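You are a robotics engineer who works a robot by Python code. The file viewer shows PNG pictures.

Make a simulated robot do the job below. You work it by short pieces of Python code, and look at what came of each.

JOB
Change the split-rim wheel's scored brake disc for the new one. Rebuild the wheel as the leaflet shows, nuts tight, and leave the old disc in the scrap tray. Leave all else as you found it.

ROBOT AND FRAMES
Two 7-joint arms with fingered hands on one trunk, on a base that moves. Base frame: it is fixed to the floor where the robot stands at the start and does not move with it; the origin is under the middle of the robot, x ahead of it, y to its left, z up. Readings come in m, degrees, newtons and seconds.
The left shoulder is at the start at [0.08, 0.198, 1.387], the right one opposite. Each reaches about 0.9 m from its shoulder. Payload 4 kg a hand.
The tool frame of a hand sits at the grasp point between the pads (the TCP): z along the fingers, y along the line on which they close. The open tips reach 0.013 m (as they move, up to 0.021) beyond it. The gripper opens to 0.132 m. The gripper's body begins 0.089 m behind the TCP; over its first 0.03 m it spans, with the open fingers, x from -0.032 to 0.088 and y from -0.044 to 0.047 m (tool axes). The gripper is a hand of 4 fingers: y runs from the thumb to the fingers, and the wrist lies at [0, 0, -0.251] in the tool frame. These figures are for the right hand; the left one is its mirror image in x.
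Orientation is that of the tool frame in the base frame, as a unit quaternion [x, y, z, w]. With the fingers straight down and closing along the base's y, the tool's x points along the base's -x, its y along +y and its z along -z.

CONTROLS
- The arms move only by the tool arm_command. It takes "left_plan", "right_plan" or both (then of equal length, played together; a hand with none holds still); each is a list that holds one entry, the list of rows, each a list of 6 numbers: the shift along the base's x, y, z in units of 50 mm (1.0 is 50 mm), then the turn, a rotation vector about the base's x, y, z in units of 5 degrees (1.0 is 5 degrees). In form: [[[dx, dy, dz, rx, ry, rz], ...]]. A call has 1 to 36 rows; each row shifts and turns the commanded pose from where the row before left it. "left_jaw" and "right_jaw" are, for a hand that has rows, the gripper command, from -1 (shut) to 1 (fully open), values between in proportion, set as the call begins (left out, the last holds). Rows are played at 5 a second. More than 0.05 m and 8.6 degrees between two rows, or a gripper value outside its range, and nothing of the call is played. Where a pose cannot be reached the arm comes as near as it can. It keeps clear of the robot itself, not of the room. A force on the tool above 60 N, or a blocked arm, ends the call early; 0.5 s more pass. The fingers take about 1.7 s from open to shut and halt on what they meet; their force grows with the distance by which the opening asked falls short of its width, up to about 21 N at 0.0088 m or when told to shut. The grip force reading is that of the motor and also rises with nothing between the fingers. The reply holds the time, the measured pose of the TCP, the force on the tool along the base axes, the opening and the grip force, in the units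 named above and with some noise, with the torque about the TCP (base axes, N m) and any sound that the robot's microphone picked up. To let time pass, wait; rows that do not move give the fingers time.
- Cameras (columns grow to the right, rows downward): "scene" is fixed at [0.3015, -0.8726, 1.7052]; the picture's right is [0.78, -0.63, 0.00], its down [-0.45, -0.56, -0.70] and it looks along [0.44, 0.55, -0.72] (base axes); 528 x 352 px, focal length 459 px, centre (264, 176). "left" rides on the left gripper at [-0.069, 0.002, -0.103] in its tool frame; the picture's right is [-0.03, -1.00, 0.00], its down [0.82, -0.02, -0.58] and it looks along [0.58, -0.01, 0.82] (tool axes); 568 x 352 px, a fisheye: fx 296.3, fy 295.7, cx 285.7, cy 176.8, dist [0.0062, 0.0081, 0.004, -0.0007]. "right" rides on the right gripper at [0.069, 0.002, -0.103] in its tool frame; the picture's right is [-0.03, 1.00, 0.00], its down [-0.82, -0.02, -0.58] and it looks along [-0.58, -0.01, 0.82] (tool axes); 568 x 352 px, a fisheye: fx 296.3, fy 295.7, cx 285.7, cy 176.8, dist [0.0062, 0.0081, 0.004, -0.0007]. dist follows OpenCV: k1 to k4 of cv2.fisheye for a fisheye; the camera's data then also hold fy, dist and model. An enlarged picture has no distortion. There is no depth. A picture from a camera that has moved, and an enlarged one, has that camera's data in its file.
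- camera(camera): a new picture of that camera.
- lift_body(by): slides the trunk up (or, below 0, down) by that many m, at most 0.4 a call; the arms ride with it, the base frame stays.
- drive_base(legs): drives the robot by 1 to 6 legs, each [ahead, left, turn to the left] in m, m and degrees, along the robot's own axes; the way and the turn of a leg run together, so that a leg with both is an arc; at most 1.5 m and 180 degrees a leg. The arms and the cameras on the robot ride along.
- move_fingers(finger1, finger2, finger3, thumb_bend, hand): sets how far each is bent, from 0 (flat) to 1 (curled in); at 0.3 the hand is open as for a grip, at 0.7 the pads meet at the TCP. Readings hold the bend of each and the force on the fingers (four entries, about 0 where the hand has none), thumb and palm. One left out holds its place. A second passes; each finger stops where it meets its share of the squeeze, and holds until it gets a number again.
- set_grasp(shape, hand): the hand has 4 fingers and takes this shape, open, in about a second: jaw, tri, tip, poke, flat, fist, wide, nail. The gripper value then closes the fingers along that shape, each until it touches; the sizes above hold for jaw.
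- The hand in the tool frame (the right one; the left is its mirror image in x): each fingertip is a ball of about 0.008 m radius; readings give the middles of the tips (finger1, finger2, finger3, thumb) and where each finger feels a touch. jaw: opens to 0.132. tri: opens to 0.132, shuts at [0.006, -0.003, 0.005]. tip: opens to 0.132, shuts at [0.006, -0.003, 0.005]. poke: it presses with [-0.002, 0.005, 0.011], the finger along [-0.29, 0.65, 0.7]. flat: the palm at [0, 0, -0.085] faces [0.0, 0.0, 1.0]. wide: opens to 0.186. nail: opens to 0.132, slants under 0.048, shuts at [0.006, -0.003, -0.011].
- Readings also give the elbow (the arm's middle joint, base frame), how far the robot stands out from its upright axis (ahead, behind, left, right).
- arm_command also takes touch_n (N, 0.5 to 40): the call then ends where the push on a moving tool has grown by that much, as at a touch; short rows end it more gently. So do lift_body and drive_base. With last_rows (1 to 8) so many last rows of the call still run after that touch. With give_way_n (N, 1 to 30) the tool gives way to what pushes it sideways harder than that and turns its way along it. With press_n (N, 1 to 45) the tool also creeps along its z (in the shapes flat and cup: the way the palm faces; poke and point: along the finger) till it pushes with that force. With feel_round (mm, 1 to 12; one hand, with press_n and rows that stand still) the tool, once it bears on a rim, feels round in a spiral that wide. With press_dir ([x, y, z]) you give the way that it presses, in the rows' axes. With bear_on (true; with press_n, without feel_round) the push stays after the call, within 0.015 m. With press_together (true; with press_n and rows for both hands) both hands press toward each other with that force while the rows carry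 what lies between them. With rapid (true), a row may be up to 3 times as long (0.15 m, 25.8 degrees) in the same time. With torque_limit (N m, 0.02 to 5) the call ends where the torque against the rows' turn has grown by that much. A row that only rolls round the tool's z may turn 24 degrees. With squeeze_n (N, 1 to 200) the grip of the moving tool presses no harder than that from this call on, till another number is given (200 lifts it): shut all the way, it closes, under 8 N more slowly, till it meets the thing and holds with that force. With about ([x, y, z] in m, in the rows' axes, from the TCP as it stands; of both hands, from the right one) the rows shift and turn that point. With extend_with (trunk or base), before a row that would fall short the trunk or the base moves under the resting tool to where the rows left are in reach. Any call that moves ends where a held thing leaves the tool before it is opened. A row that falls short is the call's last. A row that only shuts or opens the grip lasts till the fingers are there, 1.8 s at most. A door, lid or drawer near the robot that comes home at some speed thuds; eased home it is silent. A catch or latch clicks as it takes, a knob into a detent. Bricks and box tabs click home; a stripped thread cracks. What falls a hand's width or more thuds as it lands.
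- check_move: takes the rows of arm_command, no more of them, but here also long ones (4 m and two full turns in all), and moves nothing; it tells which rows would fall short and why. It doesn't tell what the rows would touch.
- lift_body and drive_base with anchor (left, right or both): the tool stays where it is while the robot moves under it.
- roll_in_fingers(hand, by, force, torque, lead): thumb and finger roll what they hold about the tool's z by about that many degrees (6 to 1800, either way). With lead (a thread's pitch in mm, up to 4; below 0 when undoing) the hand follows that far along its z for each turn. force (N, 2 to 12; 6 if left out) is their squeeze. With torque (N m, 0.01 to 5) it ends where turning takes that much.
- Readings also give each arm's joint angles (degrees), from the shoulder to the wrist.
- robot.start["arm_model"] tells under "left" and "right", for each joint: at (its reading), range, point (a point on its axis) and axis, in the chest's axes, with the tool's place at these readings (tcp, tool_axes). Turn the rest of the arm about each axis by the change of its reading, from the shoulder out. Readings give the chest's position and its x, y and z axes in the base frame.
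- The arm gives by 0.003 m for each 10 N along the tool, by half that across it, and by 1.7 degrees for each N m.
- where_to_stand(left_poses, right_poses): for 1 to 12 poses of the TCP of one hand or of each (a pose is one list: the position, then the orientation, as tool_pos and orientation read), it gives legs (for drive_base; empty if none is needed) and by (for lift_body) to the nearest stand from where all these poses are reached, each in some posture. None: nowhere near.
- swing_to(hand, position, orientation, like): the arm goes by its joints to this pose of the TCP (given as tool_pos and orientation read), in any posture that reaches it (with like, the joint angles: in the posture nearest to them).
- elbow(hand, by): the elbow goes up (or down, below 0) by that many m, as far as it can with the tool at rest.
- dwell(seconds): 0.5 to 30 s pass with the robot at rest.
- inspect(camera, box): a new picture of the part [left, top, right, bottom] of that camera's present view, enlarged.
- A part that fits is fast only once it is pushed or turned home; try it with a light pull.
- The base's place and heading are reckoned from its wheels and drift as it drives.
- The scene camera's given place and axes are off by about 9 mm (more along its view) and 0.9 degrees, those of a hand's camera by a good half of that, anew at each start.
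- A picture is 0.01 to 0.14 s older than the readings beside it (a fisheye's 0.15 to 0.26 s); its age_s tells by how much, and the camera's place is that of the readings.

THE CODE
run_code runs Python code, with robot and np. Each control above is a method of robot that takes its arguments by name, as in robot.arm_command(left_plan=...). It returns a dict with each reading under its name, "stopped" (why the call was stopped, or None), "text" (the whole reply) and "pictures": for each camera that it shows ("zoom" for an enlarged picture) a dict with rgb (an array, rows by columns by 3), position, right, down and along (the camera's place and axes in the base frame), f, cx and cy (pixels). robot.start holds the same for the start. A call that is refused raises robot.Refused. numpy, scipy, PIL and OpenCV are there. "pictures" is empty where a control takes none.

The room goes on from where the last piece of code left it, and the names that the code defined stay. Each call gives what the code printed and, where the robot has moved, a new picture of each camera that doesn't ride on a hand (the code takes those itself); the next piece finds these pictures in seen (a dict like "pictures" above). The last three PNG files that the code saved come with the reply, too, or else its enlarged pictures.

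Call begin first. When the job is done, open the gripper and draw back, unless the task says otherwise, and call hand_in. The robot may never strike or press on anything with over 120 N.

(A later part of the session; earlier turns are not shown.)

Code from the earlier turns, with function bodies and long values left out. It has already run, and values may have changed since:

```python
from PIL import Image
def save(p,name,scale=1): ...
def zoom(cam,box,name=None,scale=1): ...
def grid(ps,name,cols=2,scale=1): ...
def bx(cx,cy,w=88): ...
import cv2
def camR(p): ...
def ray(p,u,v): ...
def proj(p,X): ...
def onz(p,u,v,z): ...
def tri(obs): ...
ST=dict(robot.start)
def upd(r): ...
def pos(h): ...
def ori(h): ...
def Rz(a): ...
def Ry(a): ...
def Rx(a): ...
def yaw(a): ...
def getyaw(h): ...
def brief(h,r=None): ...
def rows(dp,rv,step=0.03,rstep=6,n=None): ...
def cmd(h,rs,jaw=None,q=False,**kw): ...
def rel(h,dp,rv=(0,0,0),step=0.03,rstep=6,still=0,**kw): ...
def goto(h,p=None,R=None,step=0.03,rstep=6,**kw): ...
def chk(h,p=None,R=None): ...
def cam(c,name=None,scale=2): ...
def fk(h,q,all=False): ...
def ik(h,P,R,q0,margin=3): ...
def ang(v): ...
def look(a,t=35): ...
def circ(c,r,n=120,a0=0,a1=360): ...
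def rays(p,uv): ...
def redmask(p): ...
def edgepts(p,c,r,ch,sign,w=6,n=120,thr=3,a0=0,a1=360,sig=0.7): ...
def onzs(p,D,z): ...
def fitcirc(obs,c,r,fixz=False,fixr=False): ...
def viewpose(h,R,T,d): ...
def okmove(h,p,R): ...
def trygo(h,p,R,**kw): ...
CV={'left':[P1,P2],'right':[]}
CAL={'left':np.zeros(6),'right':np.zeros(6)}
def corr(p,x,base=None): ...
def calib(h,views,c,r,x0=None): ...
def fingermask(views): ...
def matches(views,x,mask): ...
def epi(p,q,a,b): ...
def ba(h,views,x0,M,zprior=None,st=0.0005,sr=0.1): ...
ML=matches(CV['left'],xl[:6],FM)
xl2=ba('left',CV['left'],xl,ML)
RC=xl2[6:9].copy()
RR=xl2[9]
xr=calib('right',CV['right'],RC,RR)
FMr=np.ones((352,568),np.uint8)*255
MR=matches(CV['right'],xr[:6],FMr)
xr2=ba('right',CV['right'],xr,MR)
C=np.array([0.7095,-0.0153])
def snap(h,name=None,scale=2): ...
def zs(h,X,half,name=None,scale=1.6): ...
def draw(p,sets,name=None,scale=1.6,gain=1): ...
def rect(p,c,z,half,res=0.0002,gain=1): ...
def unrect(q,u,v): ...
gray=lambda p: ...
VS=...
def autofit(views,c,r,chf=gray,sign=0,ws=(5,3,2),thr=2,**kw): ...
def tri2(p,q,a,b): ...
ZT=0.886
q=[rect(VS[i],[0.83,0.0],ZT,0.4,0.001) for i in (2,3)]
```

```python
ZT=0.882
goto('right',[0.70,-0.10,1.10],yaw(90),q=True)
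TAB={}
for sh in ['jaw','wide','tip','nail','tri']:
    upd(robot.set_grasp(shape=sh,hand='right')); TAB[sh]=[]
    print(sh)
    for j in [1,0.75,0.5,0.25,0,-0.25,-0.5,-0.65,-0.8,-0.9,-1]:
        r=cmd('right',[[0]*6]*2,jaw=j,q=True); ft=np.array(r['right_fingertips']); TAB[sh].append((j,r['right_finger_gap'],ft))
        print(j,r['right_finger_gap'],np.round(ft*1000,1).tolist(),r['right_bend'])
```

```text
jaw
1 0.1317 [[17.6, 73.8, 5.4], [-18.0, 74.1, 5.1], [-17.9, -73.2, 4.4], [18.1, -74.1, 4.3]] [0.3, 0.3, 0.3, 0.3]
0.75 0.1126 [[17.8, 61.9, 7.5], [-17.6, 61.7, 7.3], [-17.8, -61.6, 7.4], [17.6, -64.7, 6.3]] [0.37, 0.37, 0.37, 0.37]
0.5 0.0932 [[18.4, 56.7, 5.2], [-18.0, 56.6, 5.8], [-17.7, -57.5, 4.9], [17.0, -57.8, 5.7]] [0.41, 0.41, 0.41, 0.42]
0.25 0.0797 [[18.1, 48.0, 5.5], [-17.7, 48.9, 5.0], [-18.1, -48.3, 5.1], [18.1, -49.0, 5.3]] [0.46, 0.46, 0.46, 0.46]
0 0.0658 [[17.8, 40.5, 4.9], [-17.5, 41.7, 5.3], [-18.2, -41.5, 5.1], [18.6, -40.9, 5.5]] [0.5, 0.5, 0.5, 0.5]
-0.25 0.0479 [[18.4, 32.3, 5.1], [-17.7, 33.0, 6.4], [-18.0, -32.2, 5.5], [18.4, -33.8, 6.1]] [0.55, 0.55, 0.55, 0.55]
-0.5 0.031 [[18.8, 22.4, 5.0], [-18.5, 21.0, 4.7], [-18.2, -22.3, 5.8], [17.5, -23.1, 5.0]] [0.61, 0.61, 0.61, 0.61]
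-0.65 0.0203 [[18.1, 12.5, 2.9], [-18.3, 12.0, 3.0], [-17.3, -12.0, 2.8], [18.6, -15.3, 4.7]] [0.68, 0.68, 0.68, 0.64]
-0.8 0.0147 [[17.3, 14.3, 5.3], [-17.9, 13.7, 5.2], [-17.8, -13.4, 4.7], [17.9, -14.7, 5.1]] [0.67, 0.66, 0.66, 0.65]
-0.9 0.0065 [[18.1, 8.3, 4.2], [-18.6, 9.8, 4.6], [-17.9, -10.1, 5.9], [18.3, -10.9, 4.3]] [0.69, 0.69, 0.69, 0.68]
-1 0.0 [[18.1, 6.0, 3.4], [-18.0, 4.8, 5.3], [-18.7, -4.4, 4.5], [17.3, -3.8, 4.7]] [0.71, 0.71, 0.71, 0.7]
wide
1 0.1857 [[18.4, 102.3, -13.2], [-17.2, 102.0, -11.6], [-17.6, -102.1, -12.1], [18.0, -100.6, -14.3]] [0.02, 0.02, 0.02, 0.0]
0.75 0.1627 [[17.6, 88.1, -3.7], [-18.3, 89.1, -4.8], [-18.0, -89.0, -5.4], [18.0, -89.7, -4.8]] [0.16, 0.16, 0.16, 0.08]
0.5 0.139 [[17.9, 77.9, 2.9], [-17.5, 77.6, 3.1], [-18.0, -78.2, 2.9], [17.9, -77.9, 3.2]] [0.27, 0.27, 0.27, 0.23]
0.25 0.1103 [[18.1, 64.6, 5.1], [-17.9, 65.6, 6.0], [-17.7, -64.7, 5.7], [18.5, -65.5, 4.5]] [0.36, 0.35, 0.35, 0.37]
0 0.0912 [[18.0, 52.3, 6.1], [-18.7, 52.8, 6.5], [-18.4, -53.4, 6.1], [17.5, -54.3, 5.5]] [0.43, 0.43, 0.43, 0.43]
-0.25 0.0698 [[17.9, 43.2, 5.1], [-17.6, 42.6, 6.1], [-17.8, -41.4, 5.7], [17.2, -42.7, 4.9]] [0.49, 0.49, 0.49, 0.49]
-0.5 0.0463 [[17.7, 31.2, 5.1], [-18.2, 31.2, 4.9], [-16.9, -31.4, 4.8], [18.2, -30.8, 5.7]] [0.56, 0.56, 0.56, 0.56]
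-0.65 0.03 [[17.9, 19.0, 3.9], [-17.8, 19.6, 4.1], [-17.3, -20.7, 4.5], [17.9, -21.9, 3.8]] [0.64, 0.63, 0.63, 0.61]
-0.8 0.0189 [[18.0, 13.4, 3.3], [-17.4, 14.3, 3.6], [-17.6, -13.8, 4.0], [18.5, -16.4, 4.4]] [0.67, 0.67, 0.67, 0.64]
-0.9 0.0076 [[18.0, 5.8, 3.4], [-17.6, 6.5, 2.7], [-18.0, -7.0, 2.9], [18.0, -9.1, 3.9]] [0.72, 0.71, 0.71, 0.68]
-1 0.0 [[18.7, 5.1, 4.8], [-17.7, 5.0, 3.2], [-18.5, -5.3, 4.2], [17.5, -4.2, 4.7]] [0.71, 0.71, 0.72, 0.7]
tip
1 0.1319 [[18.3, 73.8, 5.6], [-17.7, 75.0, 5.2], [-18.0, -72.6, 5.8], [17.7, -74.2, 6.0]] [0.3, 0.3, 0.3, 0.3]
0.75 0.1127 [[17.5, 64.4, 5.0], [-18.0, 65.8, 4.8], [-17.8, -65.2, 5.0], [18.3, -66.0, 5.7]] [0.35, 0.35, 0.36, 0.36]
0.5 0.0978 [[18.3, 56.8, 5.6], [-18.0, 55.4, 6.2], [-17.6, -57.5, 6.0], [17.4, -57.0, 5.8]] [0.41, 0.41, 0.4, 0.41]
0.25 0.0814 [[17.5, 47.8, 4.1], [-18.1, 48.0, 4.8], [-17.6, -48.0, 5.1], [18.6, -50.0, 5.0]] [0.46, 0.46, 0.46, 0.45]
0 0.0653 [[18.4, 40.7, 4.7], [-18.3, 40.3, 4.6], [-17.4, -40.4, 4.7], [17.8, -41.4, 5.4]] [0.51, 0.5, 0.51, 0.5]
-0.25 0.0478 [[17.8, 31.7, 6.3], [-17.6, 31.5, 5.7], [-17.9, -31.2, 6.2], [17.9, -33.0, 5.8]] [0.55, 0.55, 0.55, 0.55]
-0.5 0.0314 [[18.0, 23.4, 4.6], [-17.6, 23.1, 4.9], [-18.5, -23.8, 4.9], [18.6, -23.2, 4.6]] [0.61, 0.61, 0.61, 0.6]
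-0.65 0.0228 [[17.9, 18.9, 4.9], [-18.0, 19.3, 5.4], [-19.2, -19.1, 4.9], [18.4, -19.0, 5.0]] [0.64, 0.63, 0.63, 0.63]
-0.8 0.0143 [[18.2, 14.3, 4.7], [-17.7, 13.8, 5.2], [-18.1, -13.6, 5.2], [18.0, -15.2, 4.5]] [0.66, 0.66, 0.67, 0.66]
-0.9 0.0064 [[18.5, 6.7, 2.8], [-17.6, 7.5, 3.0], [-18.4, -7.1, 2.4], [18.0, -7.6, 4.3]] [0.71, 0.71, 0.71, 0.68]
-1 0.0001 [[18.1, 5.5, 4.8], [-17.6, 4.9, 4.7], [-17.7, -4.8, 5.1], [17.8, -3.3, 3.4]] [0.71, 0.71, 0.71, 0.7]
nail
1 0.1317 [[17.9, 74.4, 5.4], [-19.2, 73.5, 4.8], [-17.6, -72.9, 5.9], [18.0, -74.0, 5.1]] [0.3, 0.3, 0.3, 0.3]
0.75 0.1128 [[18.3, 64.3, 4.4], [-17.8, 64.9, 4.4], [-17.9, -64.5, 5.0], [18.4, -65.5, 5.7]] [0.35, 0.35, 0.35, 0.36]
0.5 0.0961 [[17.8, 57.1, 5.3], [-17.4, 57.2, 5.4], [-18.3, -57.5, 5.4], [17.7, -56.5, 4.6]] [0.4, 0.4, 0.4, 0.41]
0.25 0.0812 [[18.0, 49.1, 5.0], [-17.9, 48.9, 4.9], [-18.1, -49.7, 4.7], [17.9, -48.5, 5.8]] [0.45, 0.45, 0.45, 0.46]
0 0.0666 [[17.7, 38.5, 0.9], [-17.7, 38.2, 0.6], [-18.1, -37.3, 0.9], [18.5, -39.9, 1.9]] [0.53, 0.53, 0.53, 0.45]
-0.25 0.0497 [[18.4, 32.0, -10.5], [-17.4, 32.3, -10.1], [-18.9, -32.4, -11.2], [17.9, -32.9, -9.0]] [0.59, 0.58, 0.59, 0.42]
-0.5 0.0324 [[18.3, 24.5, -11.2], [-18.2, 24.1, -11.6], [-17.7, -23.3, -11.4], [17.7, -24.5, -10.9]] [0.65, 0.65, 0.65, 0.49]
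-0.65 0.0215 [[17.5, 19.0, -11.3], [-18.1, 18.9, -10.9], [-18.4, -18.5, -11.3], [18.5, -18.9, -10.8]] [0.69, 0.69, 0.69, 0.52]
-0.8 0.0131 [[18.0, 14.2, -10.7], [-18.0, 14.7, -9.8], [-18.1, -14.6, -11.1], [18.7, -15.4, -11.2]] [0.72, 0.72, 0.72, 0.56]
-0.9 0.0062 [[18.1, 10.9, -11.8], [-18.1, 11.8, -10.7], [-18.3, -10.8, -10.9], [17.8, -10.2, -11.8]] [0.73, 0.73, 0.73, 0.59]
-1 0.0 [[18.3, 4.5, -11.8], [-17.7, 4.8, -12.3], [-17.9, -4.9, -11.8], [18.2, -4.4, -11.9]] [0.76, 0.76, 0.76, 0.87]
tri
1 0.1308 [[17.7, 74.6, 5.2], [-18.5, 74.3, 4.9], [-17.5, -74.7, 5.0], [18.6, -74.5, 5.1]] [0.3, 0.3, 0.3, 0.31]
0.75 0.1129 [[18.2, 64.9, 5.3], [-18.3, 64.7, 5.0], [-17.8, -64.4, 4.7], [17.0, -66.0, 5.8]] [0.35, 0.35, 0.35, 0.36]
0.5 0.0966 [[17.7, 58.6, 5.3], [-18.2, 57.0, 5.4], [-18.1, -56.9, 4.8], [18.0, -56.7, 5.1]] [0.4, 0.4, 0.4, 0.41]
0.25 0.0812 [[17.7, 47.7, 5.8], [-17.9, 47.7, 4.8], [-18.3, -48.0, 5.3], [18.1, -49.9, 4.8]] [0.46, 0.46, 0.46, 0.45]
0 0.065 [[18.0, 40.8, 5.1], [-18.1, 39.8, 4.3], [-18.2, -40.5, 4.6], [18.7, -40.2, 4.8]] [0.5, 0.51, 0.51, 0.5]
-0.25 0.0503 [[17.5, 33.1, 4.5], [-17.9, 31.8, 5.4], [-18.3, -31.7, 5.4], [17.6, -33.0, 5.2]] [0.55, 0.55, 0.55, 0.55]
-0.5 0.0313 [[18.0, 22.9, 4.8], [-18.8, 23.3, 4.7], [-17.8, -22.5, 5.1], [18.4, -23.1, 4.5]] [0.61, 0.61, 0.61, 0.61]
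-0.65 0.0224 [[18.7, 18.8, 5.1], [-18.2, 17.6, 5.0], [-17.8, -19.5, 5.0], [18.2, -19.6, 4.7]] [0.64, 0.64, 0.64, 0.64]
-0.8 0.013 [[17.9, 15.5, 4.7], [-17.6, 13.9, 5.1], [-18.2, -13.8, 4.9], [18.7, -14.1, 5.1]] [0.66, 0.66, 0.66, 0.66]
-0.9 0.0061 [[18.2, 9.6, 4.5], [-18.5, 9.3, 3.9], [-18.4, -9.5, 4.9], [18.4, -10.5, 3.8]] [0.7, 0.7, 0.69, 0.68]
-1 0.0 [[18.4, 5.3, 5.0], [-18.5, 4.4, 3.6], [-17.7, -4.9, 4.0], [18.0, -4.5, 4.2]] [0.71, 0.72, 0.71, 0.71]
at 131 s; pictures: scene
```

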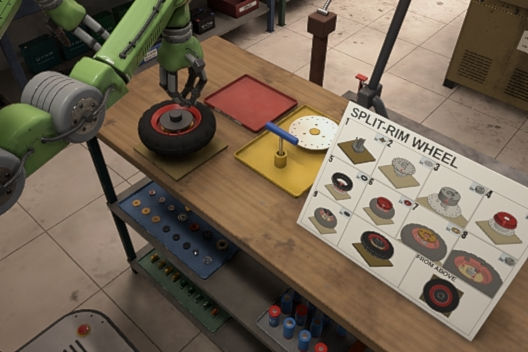

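```python
upd(robot.set_grasp(shape='jaw',hand='right'))
def J(gap): return gap/0.066-1
def settle(h,p,R,n=2,tol=0.0004,q=True,**kw):
    for i in range(n):
        e=np.array(p)-pos(h); a=np.degrees((R*ori(h).inv()).magnitude())
        if np.linalg.norm(e)<tol and a<0.25: break
        r=goto(h,p,R,still=2,q=True,**kw)
        if r['stopped']: break
    if not q: brief(h,ST)
goto('right',[*C,1.04],yaw(90),jaw=J(0.042),still=2)
settle('right',[*C,1.02],yaw(90),q=False)
zs('right',[*C,1.0],0.06,'a.png')
r=rel('right',[0,0,-0.03],step=0.002,touch_n=2.5)
print(ST['right_fingertips'])
zs('right',[*C,1.0],0.06,'b.png')
```

```text
r t=133.3 p=[ 0.7073 -0.0161  1.0402] yaw=89.8 z=[ 0.004 -0.001 -1.   ] F=[0.3, 0.4, -0.2] M=[-0.02, 0.01, -0.02] gap=0.0486 g=0.0 ff=[0.1, 0.1, 0.0, 0.0, 0.0, 0.0] | right joints allow a turn about the tool's z of: [210.0, -160.0]
r t=135.2 p=[ 0.7092 -0.0149  1.0181] yaw=90.2 z=[-0.006  0.003 -1.   ] F=[-0.6, -0.5, 1.0] M=[0.0, 0.02, 0.0] gap=0.0419 g=0.1 ff=[0.0, 0.1, 0.1, 0.0, 0.0, 0.0] | right joints allow a turn about the tool's z of: [210.0, -160.0]
r t=138.4 p=[ 0.7102 -0.0134  0.9982] yaw=90.2 z=[-0.006  0.003 -1.   ] F=[-0.1, 0.1, 0.3] M=[0.04, 0.05, -0.02] gap=0.042 g=0.0 ff=[0.0, 0.0, 0.3, 0.1, 0.0, 0.1] STOP:stopped in row 13 (right hand): the force on the tool changed by as much as was asked; the commanded pose now lies on the row's line, as far along as the tool got | right joints allow a turn about the tool's z of: [200.0, -160.0] / stopped in row 13 (right hand): the force on the tool changed by as much as was asked; the commanded pose now lies on the row's line, as far along as the tool got
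[[0.0179, 0.0286, 0.0058], [-0.0175, 0.0295, 0.005], [-0.0175, -0.0285, 0.0052], [0.018, -0.0291, 0.005]]
at 138 s; pictures: scene, a.png, b.png
```

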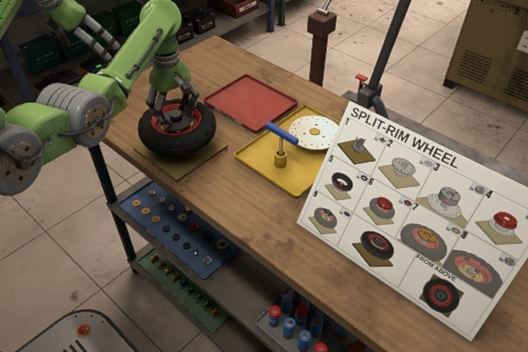

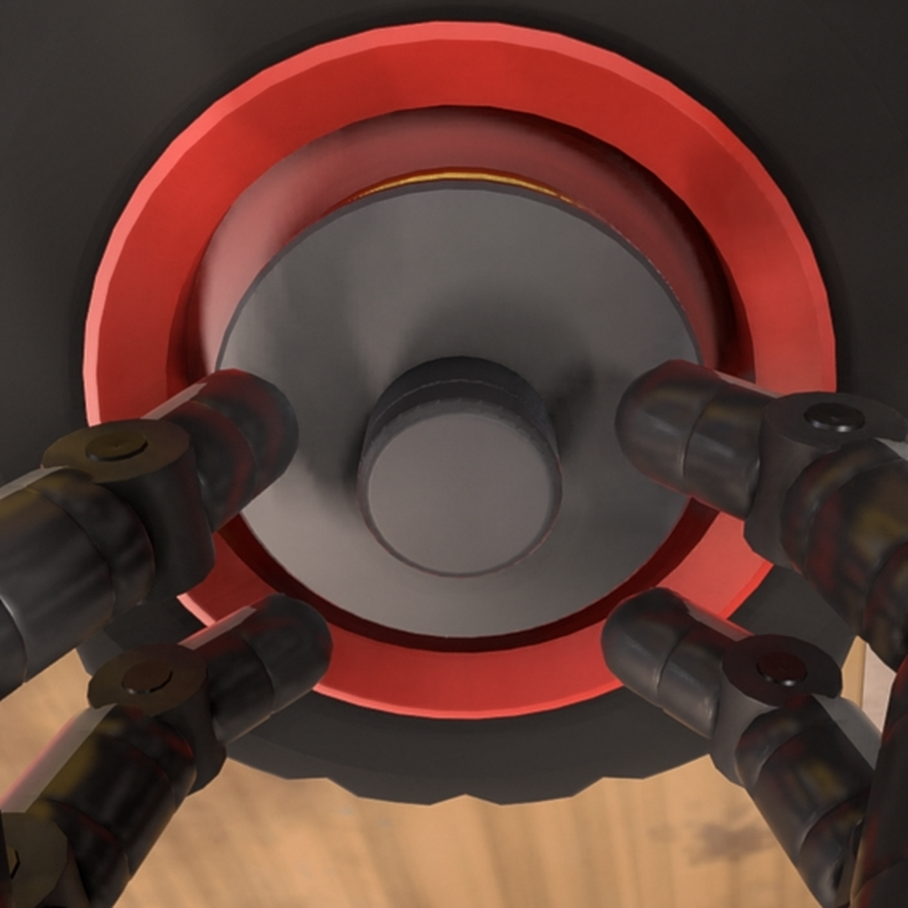

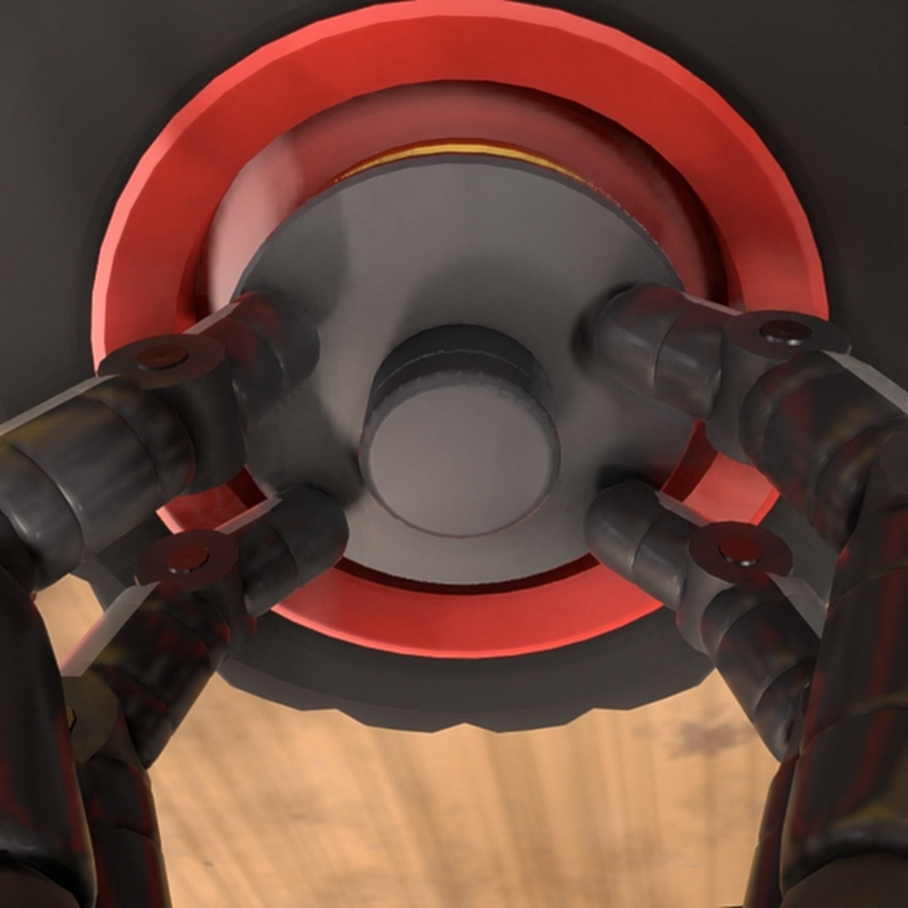

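```python
goto('right',[*C,1.0005],yaw(90),still=2)
r=cmd('right',[[0]*6]*3,jaw=-1,squeeze_n=15); print(ST['right_fingertips'])
for i in range(4):
    r=rel('right',[0,0,0.002],step=0.001,still=2)
    if abs(ST['right_wrist_force'][2])>8: break
zs('right',[*C,1.0],0.06,'a.png')
```

```text
r t=139.4 p=[ 0.7086 -0.0169  1.001 ] yaw=89.8 z=[ 0.003 -0.    -1.   ] F=[0.2, 0.4, 0.2] M=[0.0, -0.01, -0.01] gap=0.042 g=0.0 ff=[0.0, 0.0, 0.1, 0.0, 0.0, 0.1] | right joints allow a turn about the tool's z of: [200.0, -160.0]
r t=141.5 p=[ 0.7084 -0.0161  0.9996] yaw=89.8 z=[ 0.003 -0.    -1.   ] F=[2.4, -0.1, -0.2] M=[0.06, -0.02, 0.03] gap=0.0068 g=10.7 ff=[8.4, 10.3, 11.1, 0.1, 8.5, 0.0] | right joints allow a turn about the tool's z of: [200.0, -160.0]
[[0.0183, 0.0079, 0.0042], [-0.0182, 0.0102, 0.0056], [-0.0181, -0.0122, 0.0053], [0.0191, -0.0075, 0.0039]]
r t=142.6 p=[ 0.7082 -0.016   0.9998] yaw=89.8 z=[ 0.     0.003 -1.   ] F=[0.4, -1.0, -3.6] M=[0.06, -0.04, 0.01] gap=0.0061 g=14.7 ff=[12.4, 12.9, 13.8, 0.0, 9.9, 0.0] | right joints allow a turn about the tool's z of: [200.0, -160.0]
r t=143.5 p=[ 0.7082 -0.0161  1.0001] yaw=89.8 z=[ 0.     0.003 -1.   ] F=[0.3, 0.1, -9.6] M=[0.07, -0.03, 0.02] gap=0.006 g=15.2 ff=[12.2, 13.5, 14.7, 0.0, 9.9, 0.1] | right joints allow a turn about the tool's z of: [200.0, -160.0] / heard: pop
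at 144 s; pictures: scene, a.png
```

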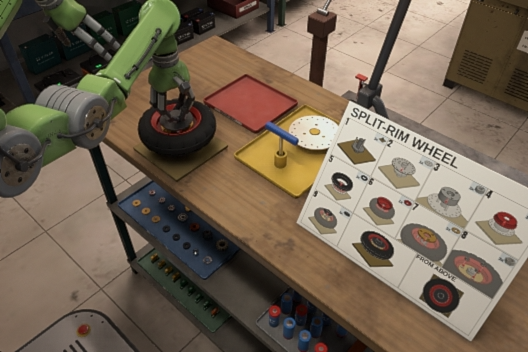

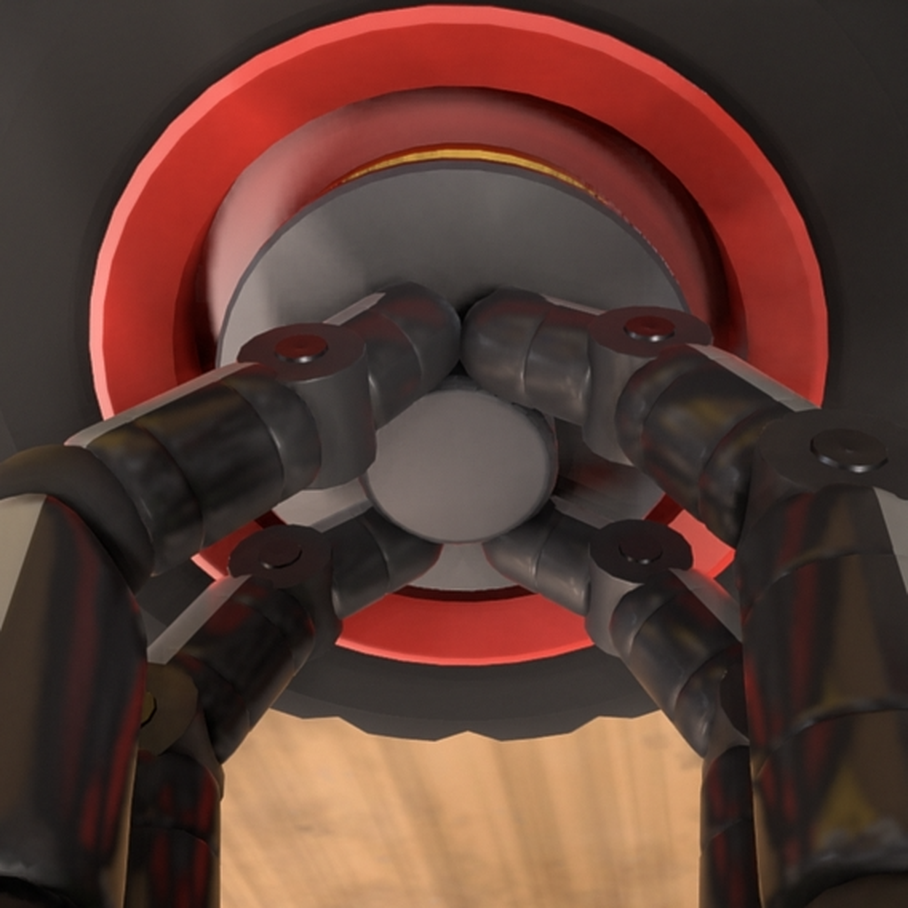

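```python
for i in range(8):
    r=rel('right',[0,0,0.002],step=0.001,still=2)
    if abs(ST['right_wrist_force'][2])>18: break
zs('right',[*C,1.0],0.06,'a.png')
```

```text
r t=144.5 p=[ 0.7085 -0.0176  1.0045] yaw=89.8 z=[ 0.003 -0.    -1.   ] F=[0.0, 0.2, 0.4] M=[0.02, -0.05, -0.02] gap=0.0061 g=10.9 ff=[10.3, 11.3, 11.3, 0.0, 8.2, 0.0] | right joints allow a turn about the tool's z of: [200.0, -160.0]
r t=145.9 p=[ 0.7101 -0.0175  1.0089] yaw=89.8 z=[ 0.003 -0.    -1.   ] F=[0.4, 0.4, -0.6] M=[0.0, 0.02, 0.0] gap=0.0061 g=10.6 ff=[10.2, 11.3, 11.4, 0.0, 8.0, 0.0] | right joints allow a turn about the tool's z of: [200.0, -160.0]
r t=146.8 p=[ 0.7078 -0.0176  1.0103] yaw=89.8 z=[ 0.003 -0.    -1.   ] F=[0.3, 0.7, -0.4] M=[0.01, 0.01, 0.02] gap=0.0061 g=10.4 ff=[10.2, 11.3, 11.5, 0.0, 8.1, 0.0] | right joints allow a turn about the tool's z of: [200.0, -160.0]
r t=147.7 p=[ 0.709  -0.0176  1.0118] yaw=89.8 z=[ 0.003 -0.    -1.   ] F=[0.0, -0.6, -0.8] M=[0.0, -0.02, 0.03] gap=0.0061 g=10.1 ff=[10.3, 11.3, 11.4, 0.0, 8.1, 0.0] | right joints allow a turn about the tool's z of: [200.0, -160.0]
r t=148.6 p=[ 0.7084 -0.0169  1.0146] yaw=89.8 z=[ 0.003 -0.    -1.   ] F=[0.6, -0.5, 0.0] M=[0.03, 0.03, -0.04] gap=0.0061 g=10.6 ff=[10.3, 11.3, 11.4, 0.1, 8.1, 0.0] | right joints allow a turn about the tool's z of: [200.0, -160.0]
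r t=149.5 p=[ 0.7081 -0.0184  1.0164] yaw=89.8 z=[ 0.003 -0.    -1.   ] F=[0.5, 0.6, 0.4] M=[-0.01, 0.02, 0.01] gap=0.0061 g=10.2 ff=[10.3, 11.2, 11.5, 0.0, 8.2, 0.0] | right joints allow a turn about the tool's z of: [200.0, -160.0]
r t=150.4 p=[ 0.7081 -0.0158  1.0181] yaw=89.8 z=[ 0.003 -0.    -1.   ] F=[0.2, 0.0, -0.7] M=[0.02, -0.01, 0.01] gap=0.0061 g=10.5 ff=[10.5, 11.3, 11.4, 0.1, 8.2, 0.0] | right joints allow a turn about the tool's z of: [210.0, -160.0]
r t=151.3 p=[ 0.7077 -0.0161  1.0179] yaw=89.8 z=[ 0.003 -0.    -1.   ] F=[-0.3, 0.2, -0.8] M=[0.02, -0.05, 0.0] gap=0.0061 g=10.2 ff=[10.4, 11.3, 11.4, 0.0, 8.2, 0.0] | right joints allow a turn about the tool's z of: [210.0, -160.0]
at 151 s; pictures: scene, a.png
```

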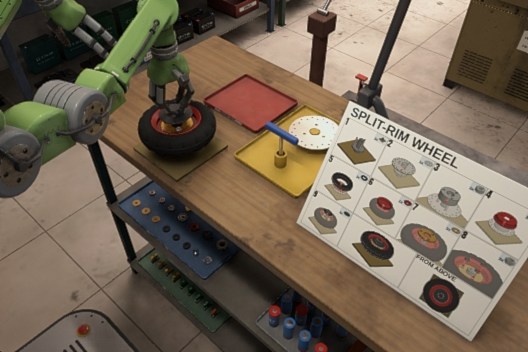

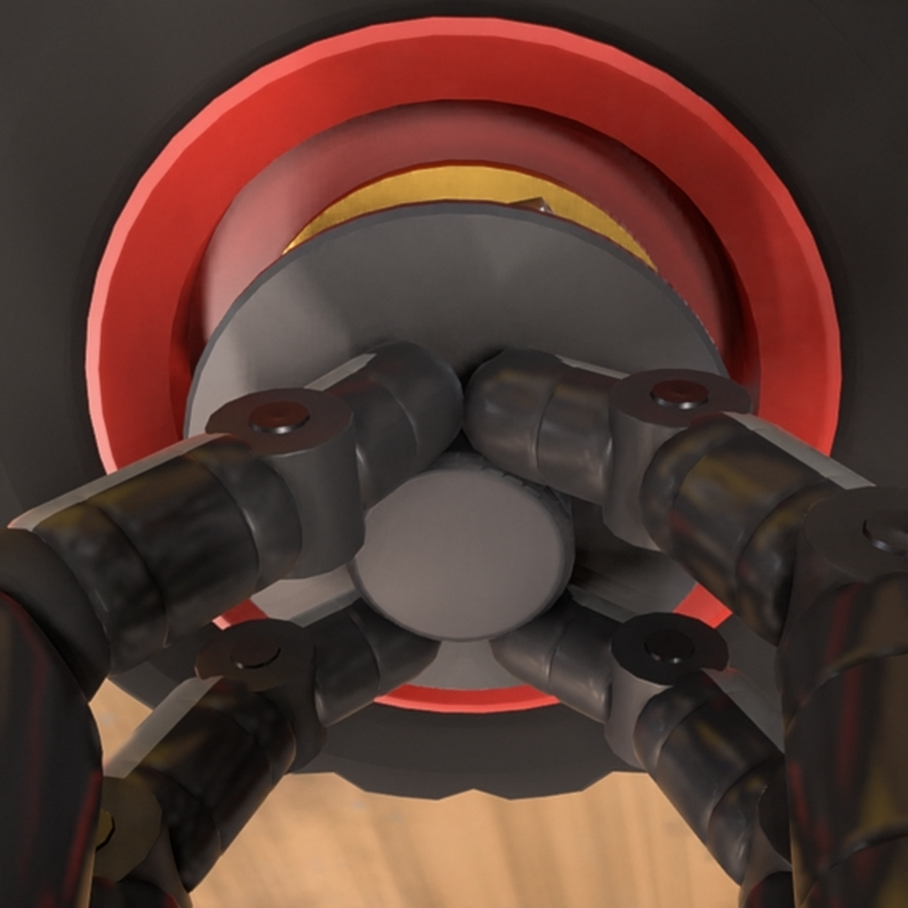

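```python
rel('right',[0,0,0.03],q=True)
goto('right',[0.72,-0.42,1.04],yaw(90))
goto('right',[0.72,-0.42,0.93],yaw(90),still=2)
zc=zs('right',[0.72,-0.42,0.9],0.1,'a.png')
r=rel('right',[0,0,-0.04],step=0.003,touch_n=2.5)
```

```text
r t=155.9 p=[ 0.7221 -0.4175  1.0427] yaw=90.2 z=[-0.004 -0.004 -1.   ] F=[-0.3, -0.5, -0.6] M=[0.02, 0.0, 0.0] gap=0.0058 g=10.5 ff=[10.4, 11.9, 10.9, 0.1, 8.7, 0.0] | right joints allow a turn about the tool's z of: [260.0, -110.0]
r t=157.3 p=[ 0.7191 -0.4205  0.9284] yaw=90.3 z=[ 0.003  0.003 -1.   ] F=[-0.3, -0.2, -0.8] M=[-0.02, -0.01, -0.04] gap=0.0058 g=10.0 ff=[13.3, 13.8, 13.0, 0.0, 8.9, 0.0] | right joints allow a turn about the tool's z of: [230.0, -120.0]
r t=160.3 p=[ 0.7198 -0.4199  0.9004] yaw=90.3 z=[ 0.001  0.004 -1.   ] F=[-1.1, -0.9, 1.3] M=[0.04, -0.02, 0.02] gap=0.0063 g=12.0 ff=[13.9, 14.6, 13.7, 0.1, 9.3, 0.0] STOP:stopped in row 12 (right hand): the force on the tool changed by as much as was asked; the commanded pose now lies on the row's line, as far along as the tool got | right joints allow a turn about the tool's z of: [230.0, -120.0] / stopped in row 12 (right hand): the force on the tool changed by as much as was asked; the commanded pose now lies on the row's line, as far along as the tool got
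at 160 s; pictures: scene, a.png
```

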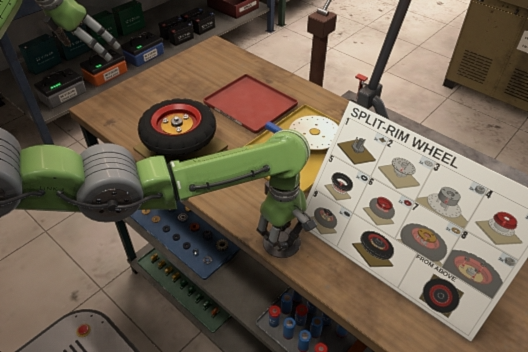

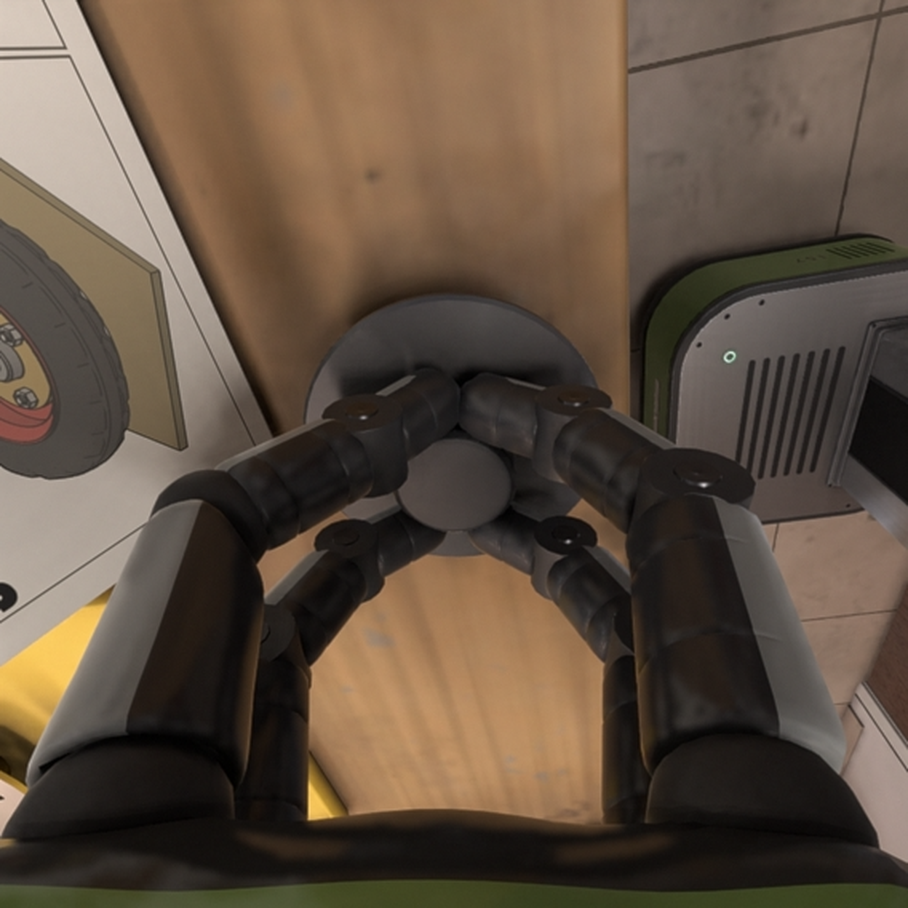

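```python
cmd('right',[[0]*6]*2,jaw=J(0.045))
rel('right',[0,0,0.06],step=0.02,q=True)
zs('right',[0.72,-0.42,0.89],0.07,'c.png',1)
goto('right',[0.70,-0.36,1.07],yaw(90),q=True,jaw=1)
NV=[]
for R,d in [(Ry(-12)*yaw(90),0.20),(Ry(-10)*yaw(20),0.22),(Ry(-12)*yaw(150),0.2),(Ry(-33)*yaw(175),0.20)]:
    p=viewpose('right',R,[*C,0.97],d); assert p[2]>1.02,p
    if len(NV)==0: goto('right',[p[0],p[1],1.07],R,q=True)
    if trygo('right',p,R,still=3):
        NV.append(zs('right',[*C,0.97],0.055))
grid(NV,'a.png',scale=1.2)
```

```text
r t=161.8 p=[ 0.7188 -0.4208  0.8998] yaw=90.3 z=[ 0.001  0.001 -1.   ] F=[0.3, 0.1, -0.5] M=[-0.03, 0.02, 0.01] gap=0.0294 g=5.1 ff=[1.6, 0.0, 3.6, 0.0, 2.5, 0.1] | right joints allow a turn about the tool's z of: [230.0, -120.0]
r t=168.9 p=[ 0.6975 -0.0629  1.0289] yaw=90.2 z=[ 0.205  0.006 -0.979] F=[-0.2, -0.2, -0.3] M=[-0.01, -0.02, -0.01] gap=0.1312 g=0.0 ff=[0.1, 0.0, 0.0, 0.0, 0.1, 0.1] | right joints allow a turn about the tool's z of: [200.0, -160.0]
r t=172.0 p=[ 0.6419 -0.0332  1.0351] yaw=19.7 z=[ 0.177 -0.005 -0.984] F=[0.1, 0.8, -0.8] M=[0.0, -0.01, 0.04] gap=0.1312 g=0.1 ff=[0.1, 0.0, 0.1, 0.0, 0.1, 0.0] | right joints allow a turn about the tool's z of: [140.0, -230.0]
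r t=177.1 p=[ 0.7351 -0.0402  1.0382] yaw=150.5 z=[ 0.207 -0.004 -0.978] F=[0.0, -0.2, 0.0] M=[0.03, 0.0, -0.01] gap=0.1312 g=0.1 ff=[0.0, 0.0, 0.0, 0.0, 0.1, 0.0] | right joints allow a turn about the tool's z of: [260.0, -110.0]
r t=179.7 p=[ 0.7175 -0.0212  1.0447] yaw=175.9 z=[ 0.543  0.002 -0.839] F=[-0.2, -0.9, 0.6] M=[0.01, 0.0, 0.0] gap=0.1312 g=0.1 ff=[0.1, 0.0, 0.1, 0.0, 0.1, 0.0] | right joints allow a turn about the tool's z of: [260.0, -100.0]
at 180 s; pictures: scene, c.png, a.png
```

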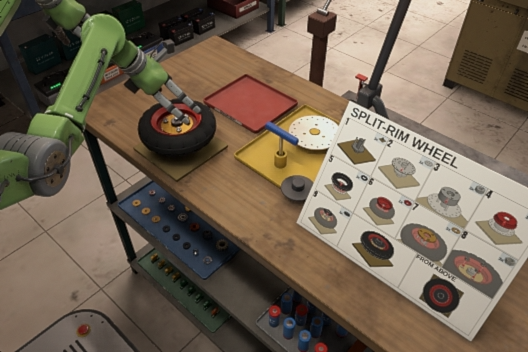

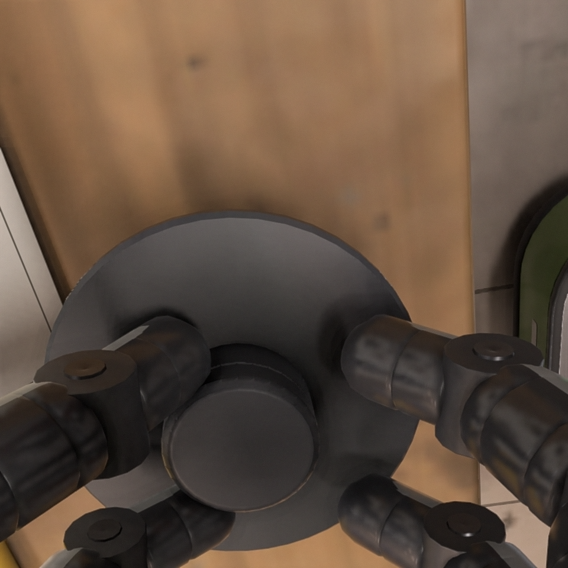

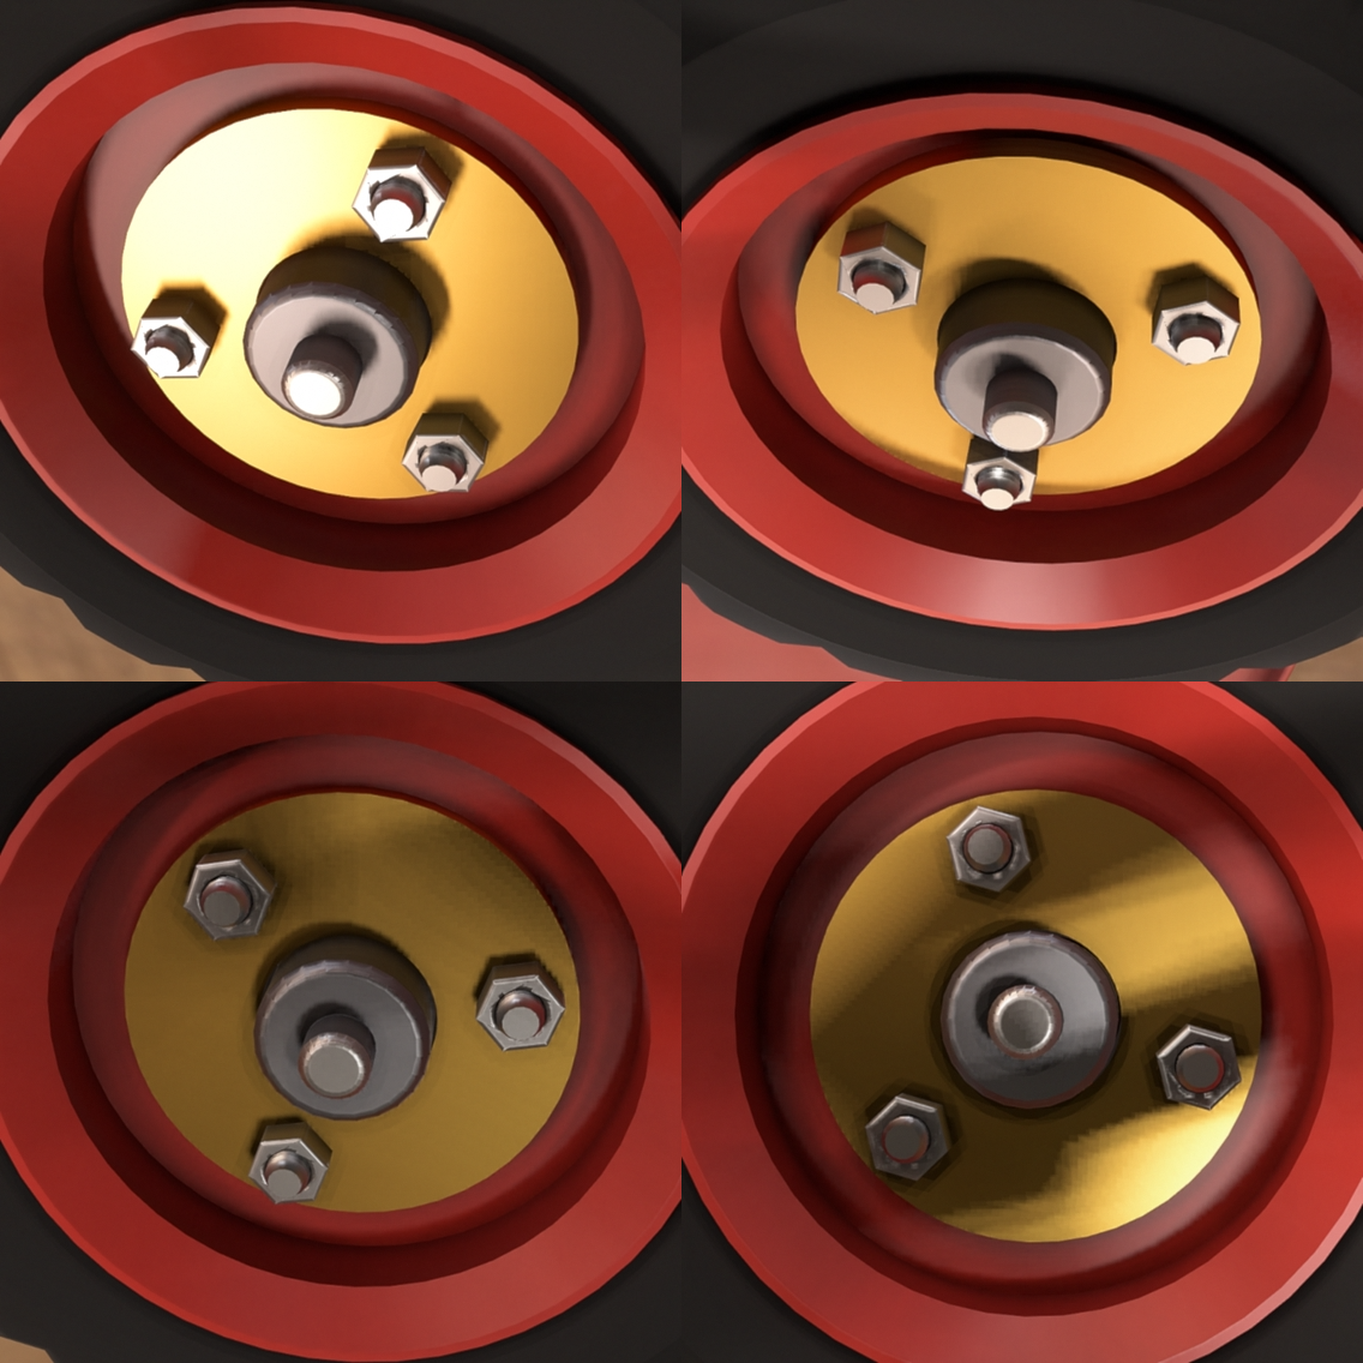

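```python
z=zoom('scene',[250,150,340,215],'a.png',2)
S=cam('scene')
print(onz(S,295,186,0.89))
print(ST['text'])
```

```text
[ 0.8377 -0.3251  0.89  ]
clock: 179.7
left_tool_pos: [0.6219, 0.2218, 1.1212]
left_orientation: [-0.169, 0.962, 0.035, 0.212]
left_wrist_force: [-0.3, -0.6, 0.4]
left_mean force: [-0.21, -0.28, 0.11]
left_moment: [0.0, 0.03, -0.01]
left_finger_gap: 0.132
left_grip_force: 0.0
left_shape: jaw
left_bend: [0.3, 0.3, 0.3, 0.3]
left_finger forces: [0.0, 0.0, 0.0, 0.0, 0.0, 0.0]
left_fingertips: [[-0.0179, 0.074, 0.0049], [0.0181, 0.0743, 0.0045], [0.0183, -0.0732, 0.0055], [-0.0178, -0.0748, 0.0051]]
left_joint angles: [4.0, -33.5, 77.7, 82.3, 132.0, 127.1, -128.9]
left_elbow: [0.2592, 0.1298, 1.1969]
right_tool_pos: [0.7175, -0.0212, 1.0447]
right_orientation: [0.958, -0.041, 0.283, -0.013]
right_wrist_force: [-0.2, -0.9, 0.6]
right_mean force: [-0.01, 0.12, 0.19]
right_moment: [0.01, 0.0, 0.0]
right_finger_gap: 0.1312
right_grip_force: 0.1
right_shape: jaw
right_bend: [0.3, 0.3, 0.3, 0.31]
right_finger forces: [0.1, 0.0, 0.1, 0.0, 0.1, 0.0]
right_fingertips: [[0.018, 0.0739, 0.0058], [-0.0178, 0.0737, 0.0048], [-0.0178, -0.074, 0.0048], [0.0182, -0.0746, 0.0049]]
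right_joint angles: [-30.6, -17.4, 65.2, 62.2, 128.8, 100.6, -79.6]
right_elbow: [0.3446, -0.211, 1.188]
right joints allow a turn about the tool's z of: [260.0, -100.0]
trunk travel left (down, up): [-0.842, -0.003]
robot x, y, heading: [0.1657, -0.0895, 8.7]
stands out: [0.605, 0.275, 0.327, 0.301]
chest position: [0.1621, -0.087, 1.4332]
chest axes: [[0.9891, 0.1471, -0.0017], [-0.1471, 0.9891, -0.0005], [0.0016, 0.0008, 1.0]]
at 180 s; pictures: a.png
```

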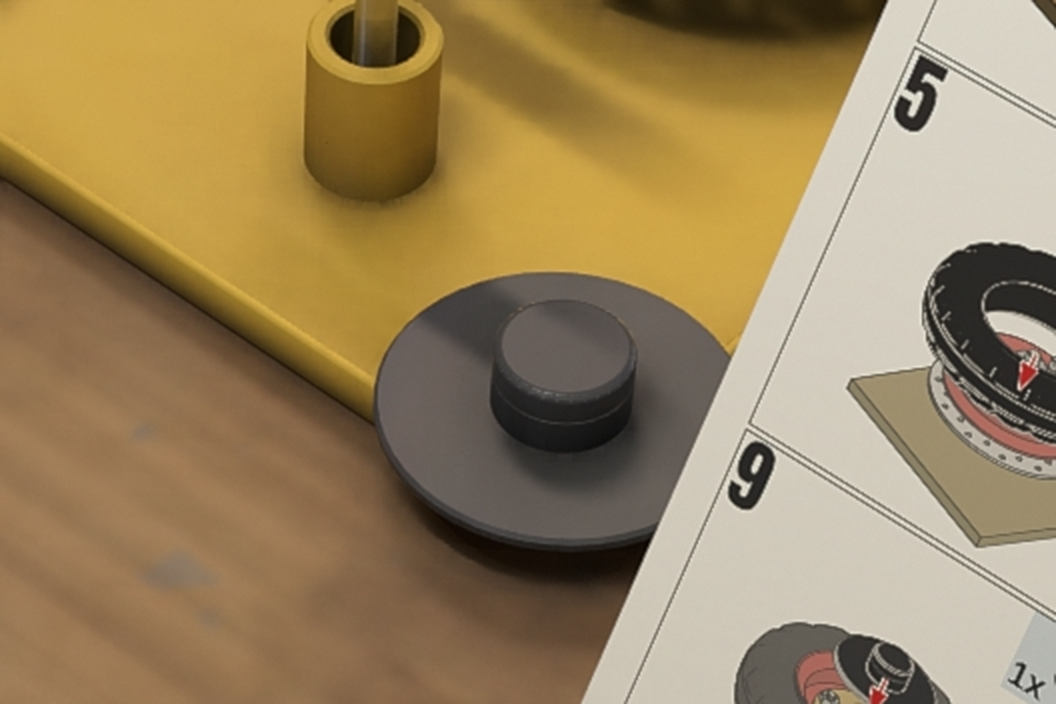

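```python
k=1/1.2
ob={'A':[(162,358),(315,498),(222,223),(304,163)],'B':[(392,215),(193,296),(521,339),(517,387)],'C':[(436,476),(514,346),(285,497),(225,457)],'P':[(313,390),(333,430),(331,386),(342,339)]}
SP={}
for n,l in ob.items():
    X,e=tri([(p,u*k,v*k) for p,(u,v) in zip(NV,l)]); SP[n]=X; print(n,X,np.round(np.array(e)*1000,1))
cc=(SP['A']+SP['B']+SP['C'])/3; print(cc)
for n in 'ABC':
    d=SP[n]-cc; print(n,np.hypot(*d[:2]),np.degrees(np.arctan2(d[1],d[0])))
yel=lambda p:p['rgb'][...,1].astype(float)
print('plate',autofit(NV,[*C,0.962],0.04,yel,-1,ws=(20,10,5)))
print('axle',autofit(NV,[*C,0.974],0.015,lambda p:p['rgb'][...,2].astype(float),-1,ws=(10,6,4)))
grid([rect(p,C,0.970,0.045,0.000125,gain=1.2) for p in NV],'a.png')
```

```text
A [ 0.7395 -0.012   0.9782] [1.4 1.6 0.4 0.3]
B [ 0.6999 -0.0437  0.978 ] [1.5 1.3 0.5 0.2]
C [0.6921 0.0064 0.9776] [0.8 1.6 0.4 1. ]
P [ 0.7106 -0.0165  0.9878] [1.5 1.2 0.7 0.2]
[ 0.7105 -0.0165  0.978 ]
A 0.029350788160725724 8.7066487483395
B 0.029274792889181316 -111.30449975603113
C 0.029307924804208057 128.8297451545552
plate (array([ 0.71  , -0.0166,  0.9682]), np.float64(0.038994241256505156), 0.32376815756461275)
axle (array([ 0.7093, -0.0161,  0.9763]), np.float64(0.013814446520478208), 0.2479684047426954)
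at 180 s; pictures: a.png
```

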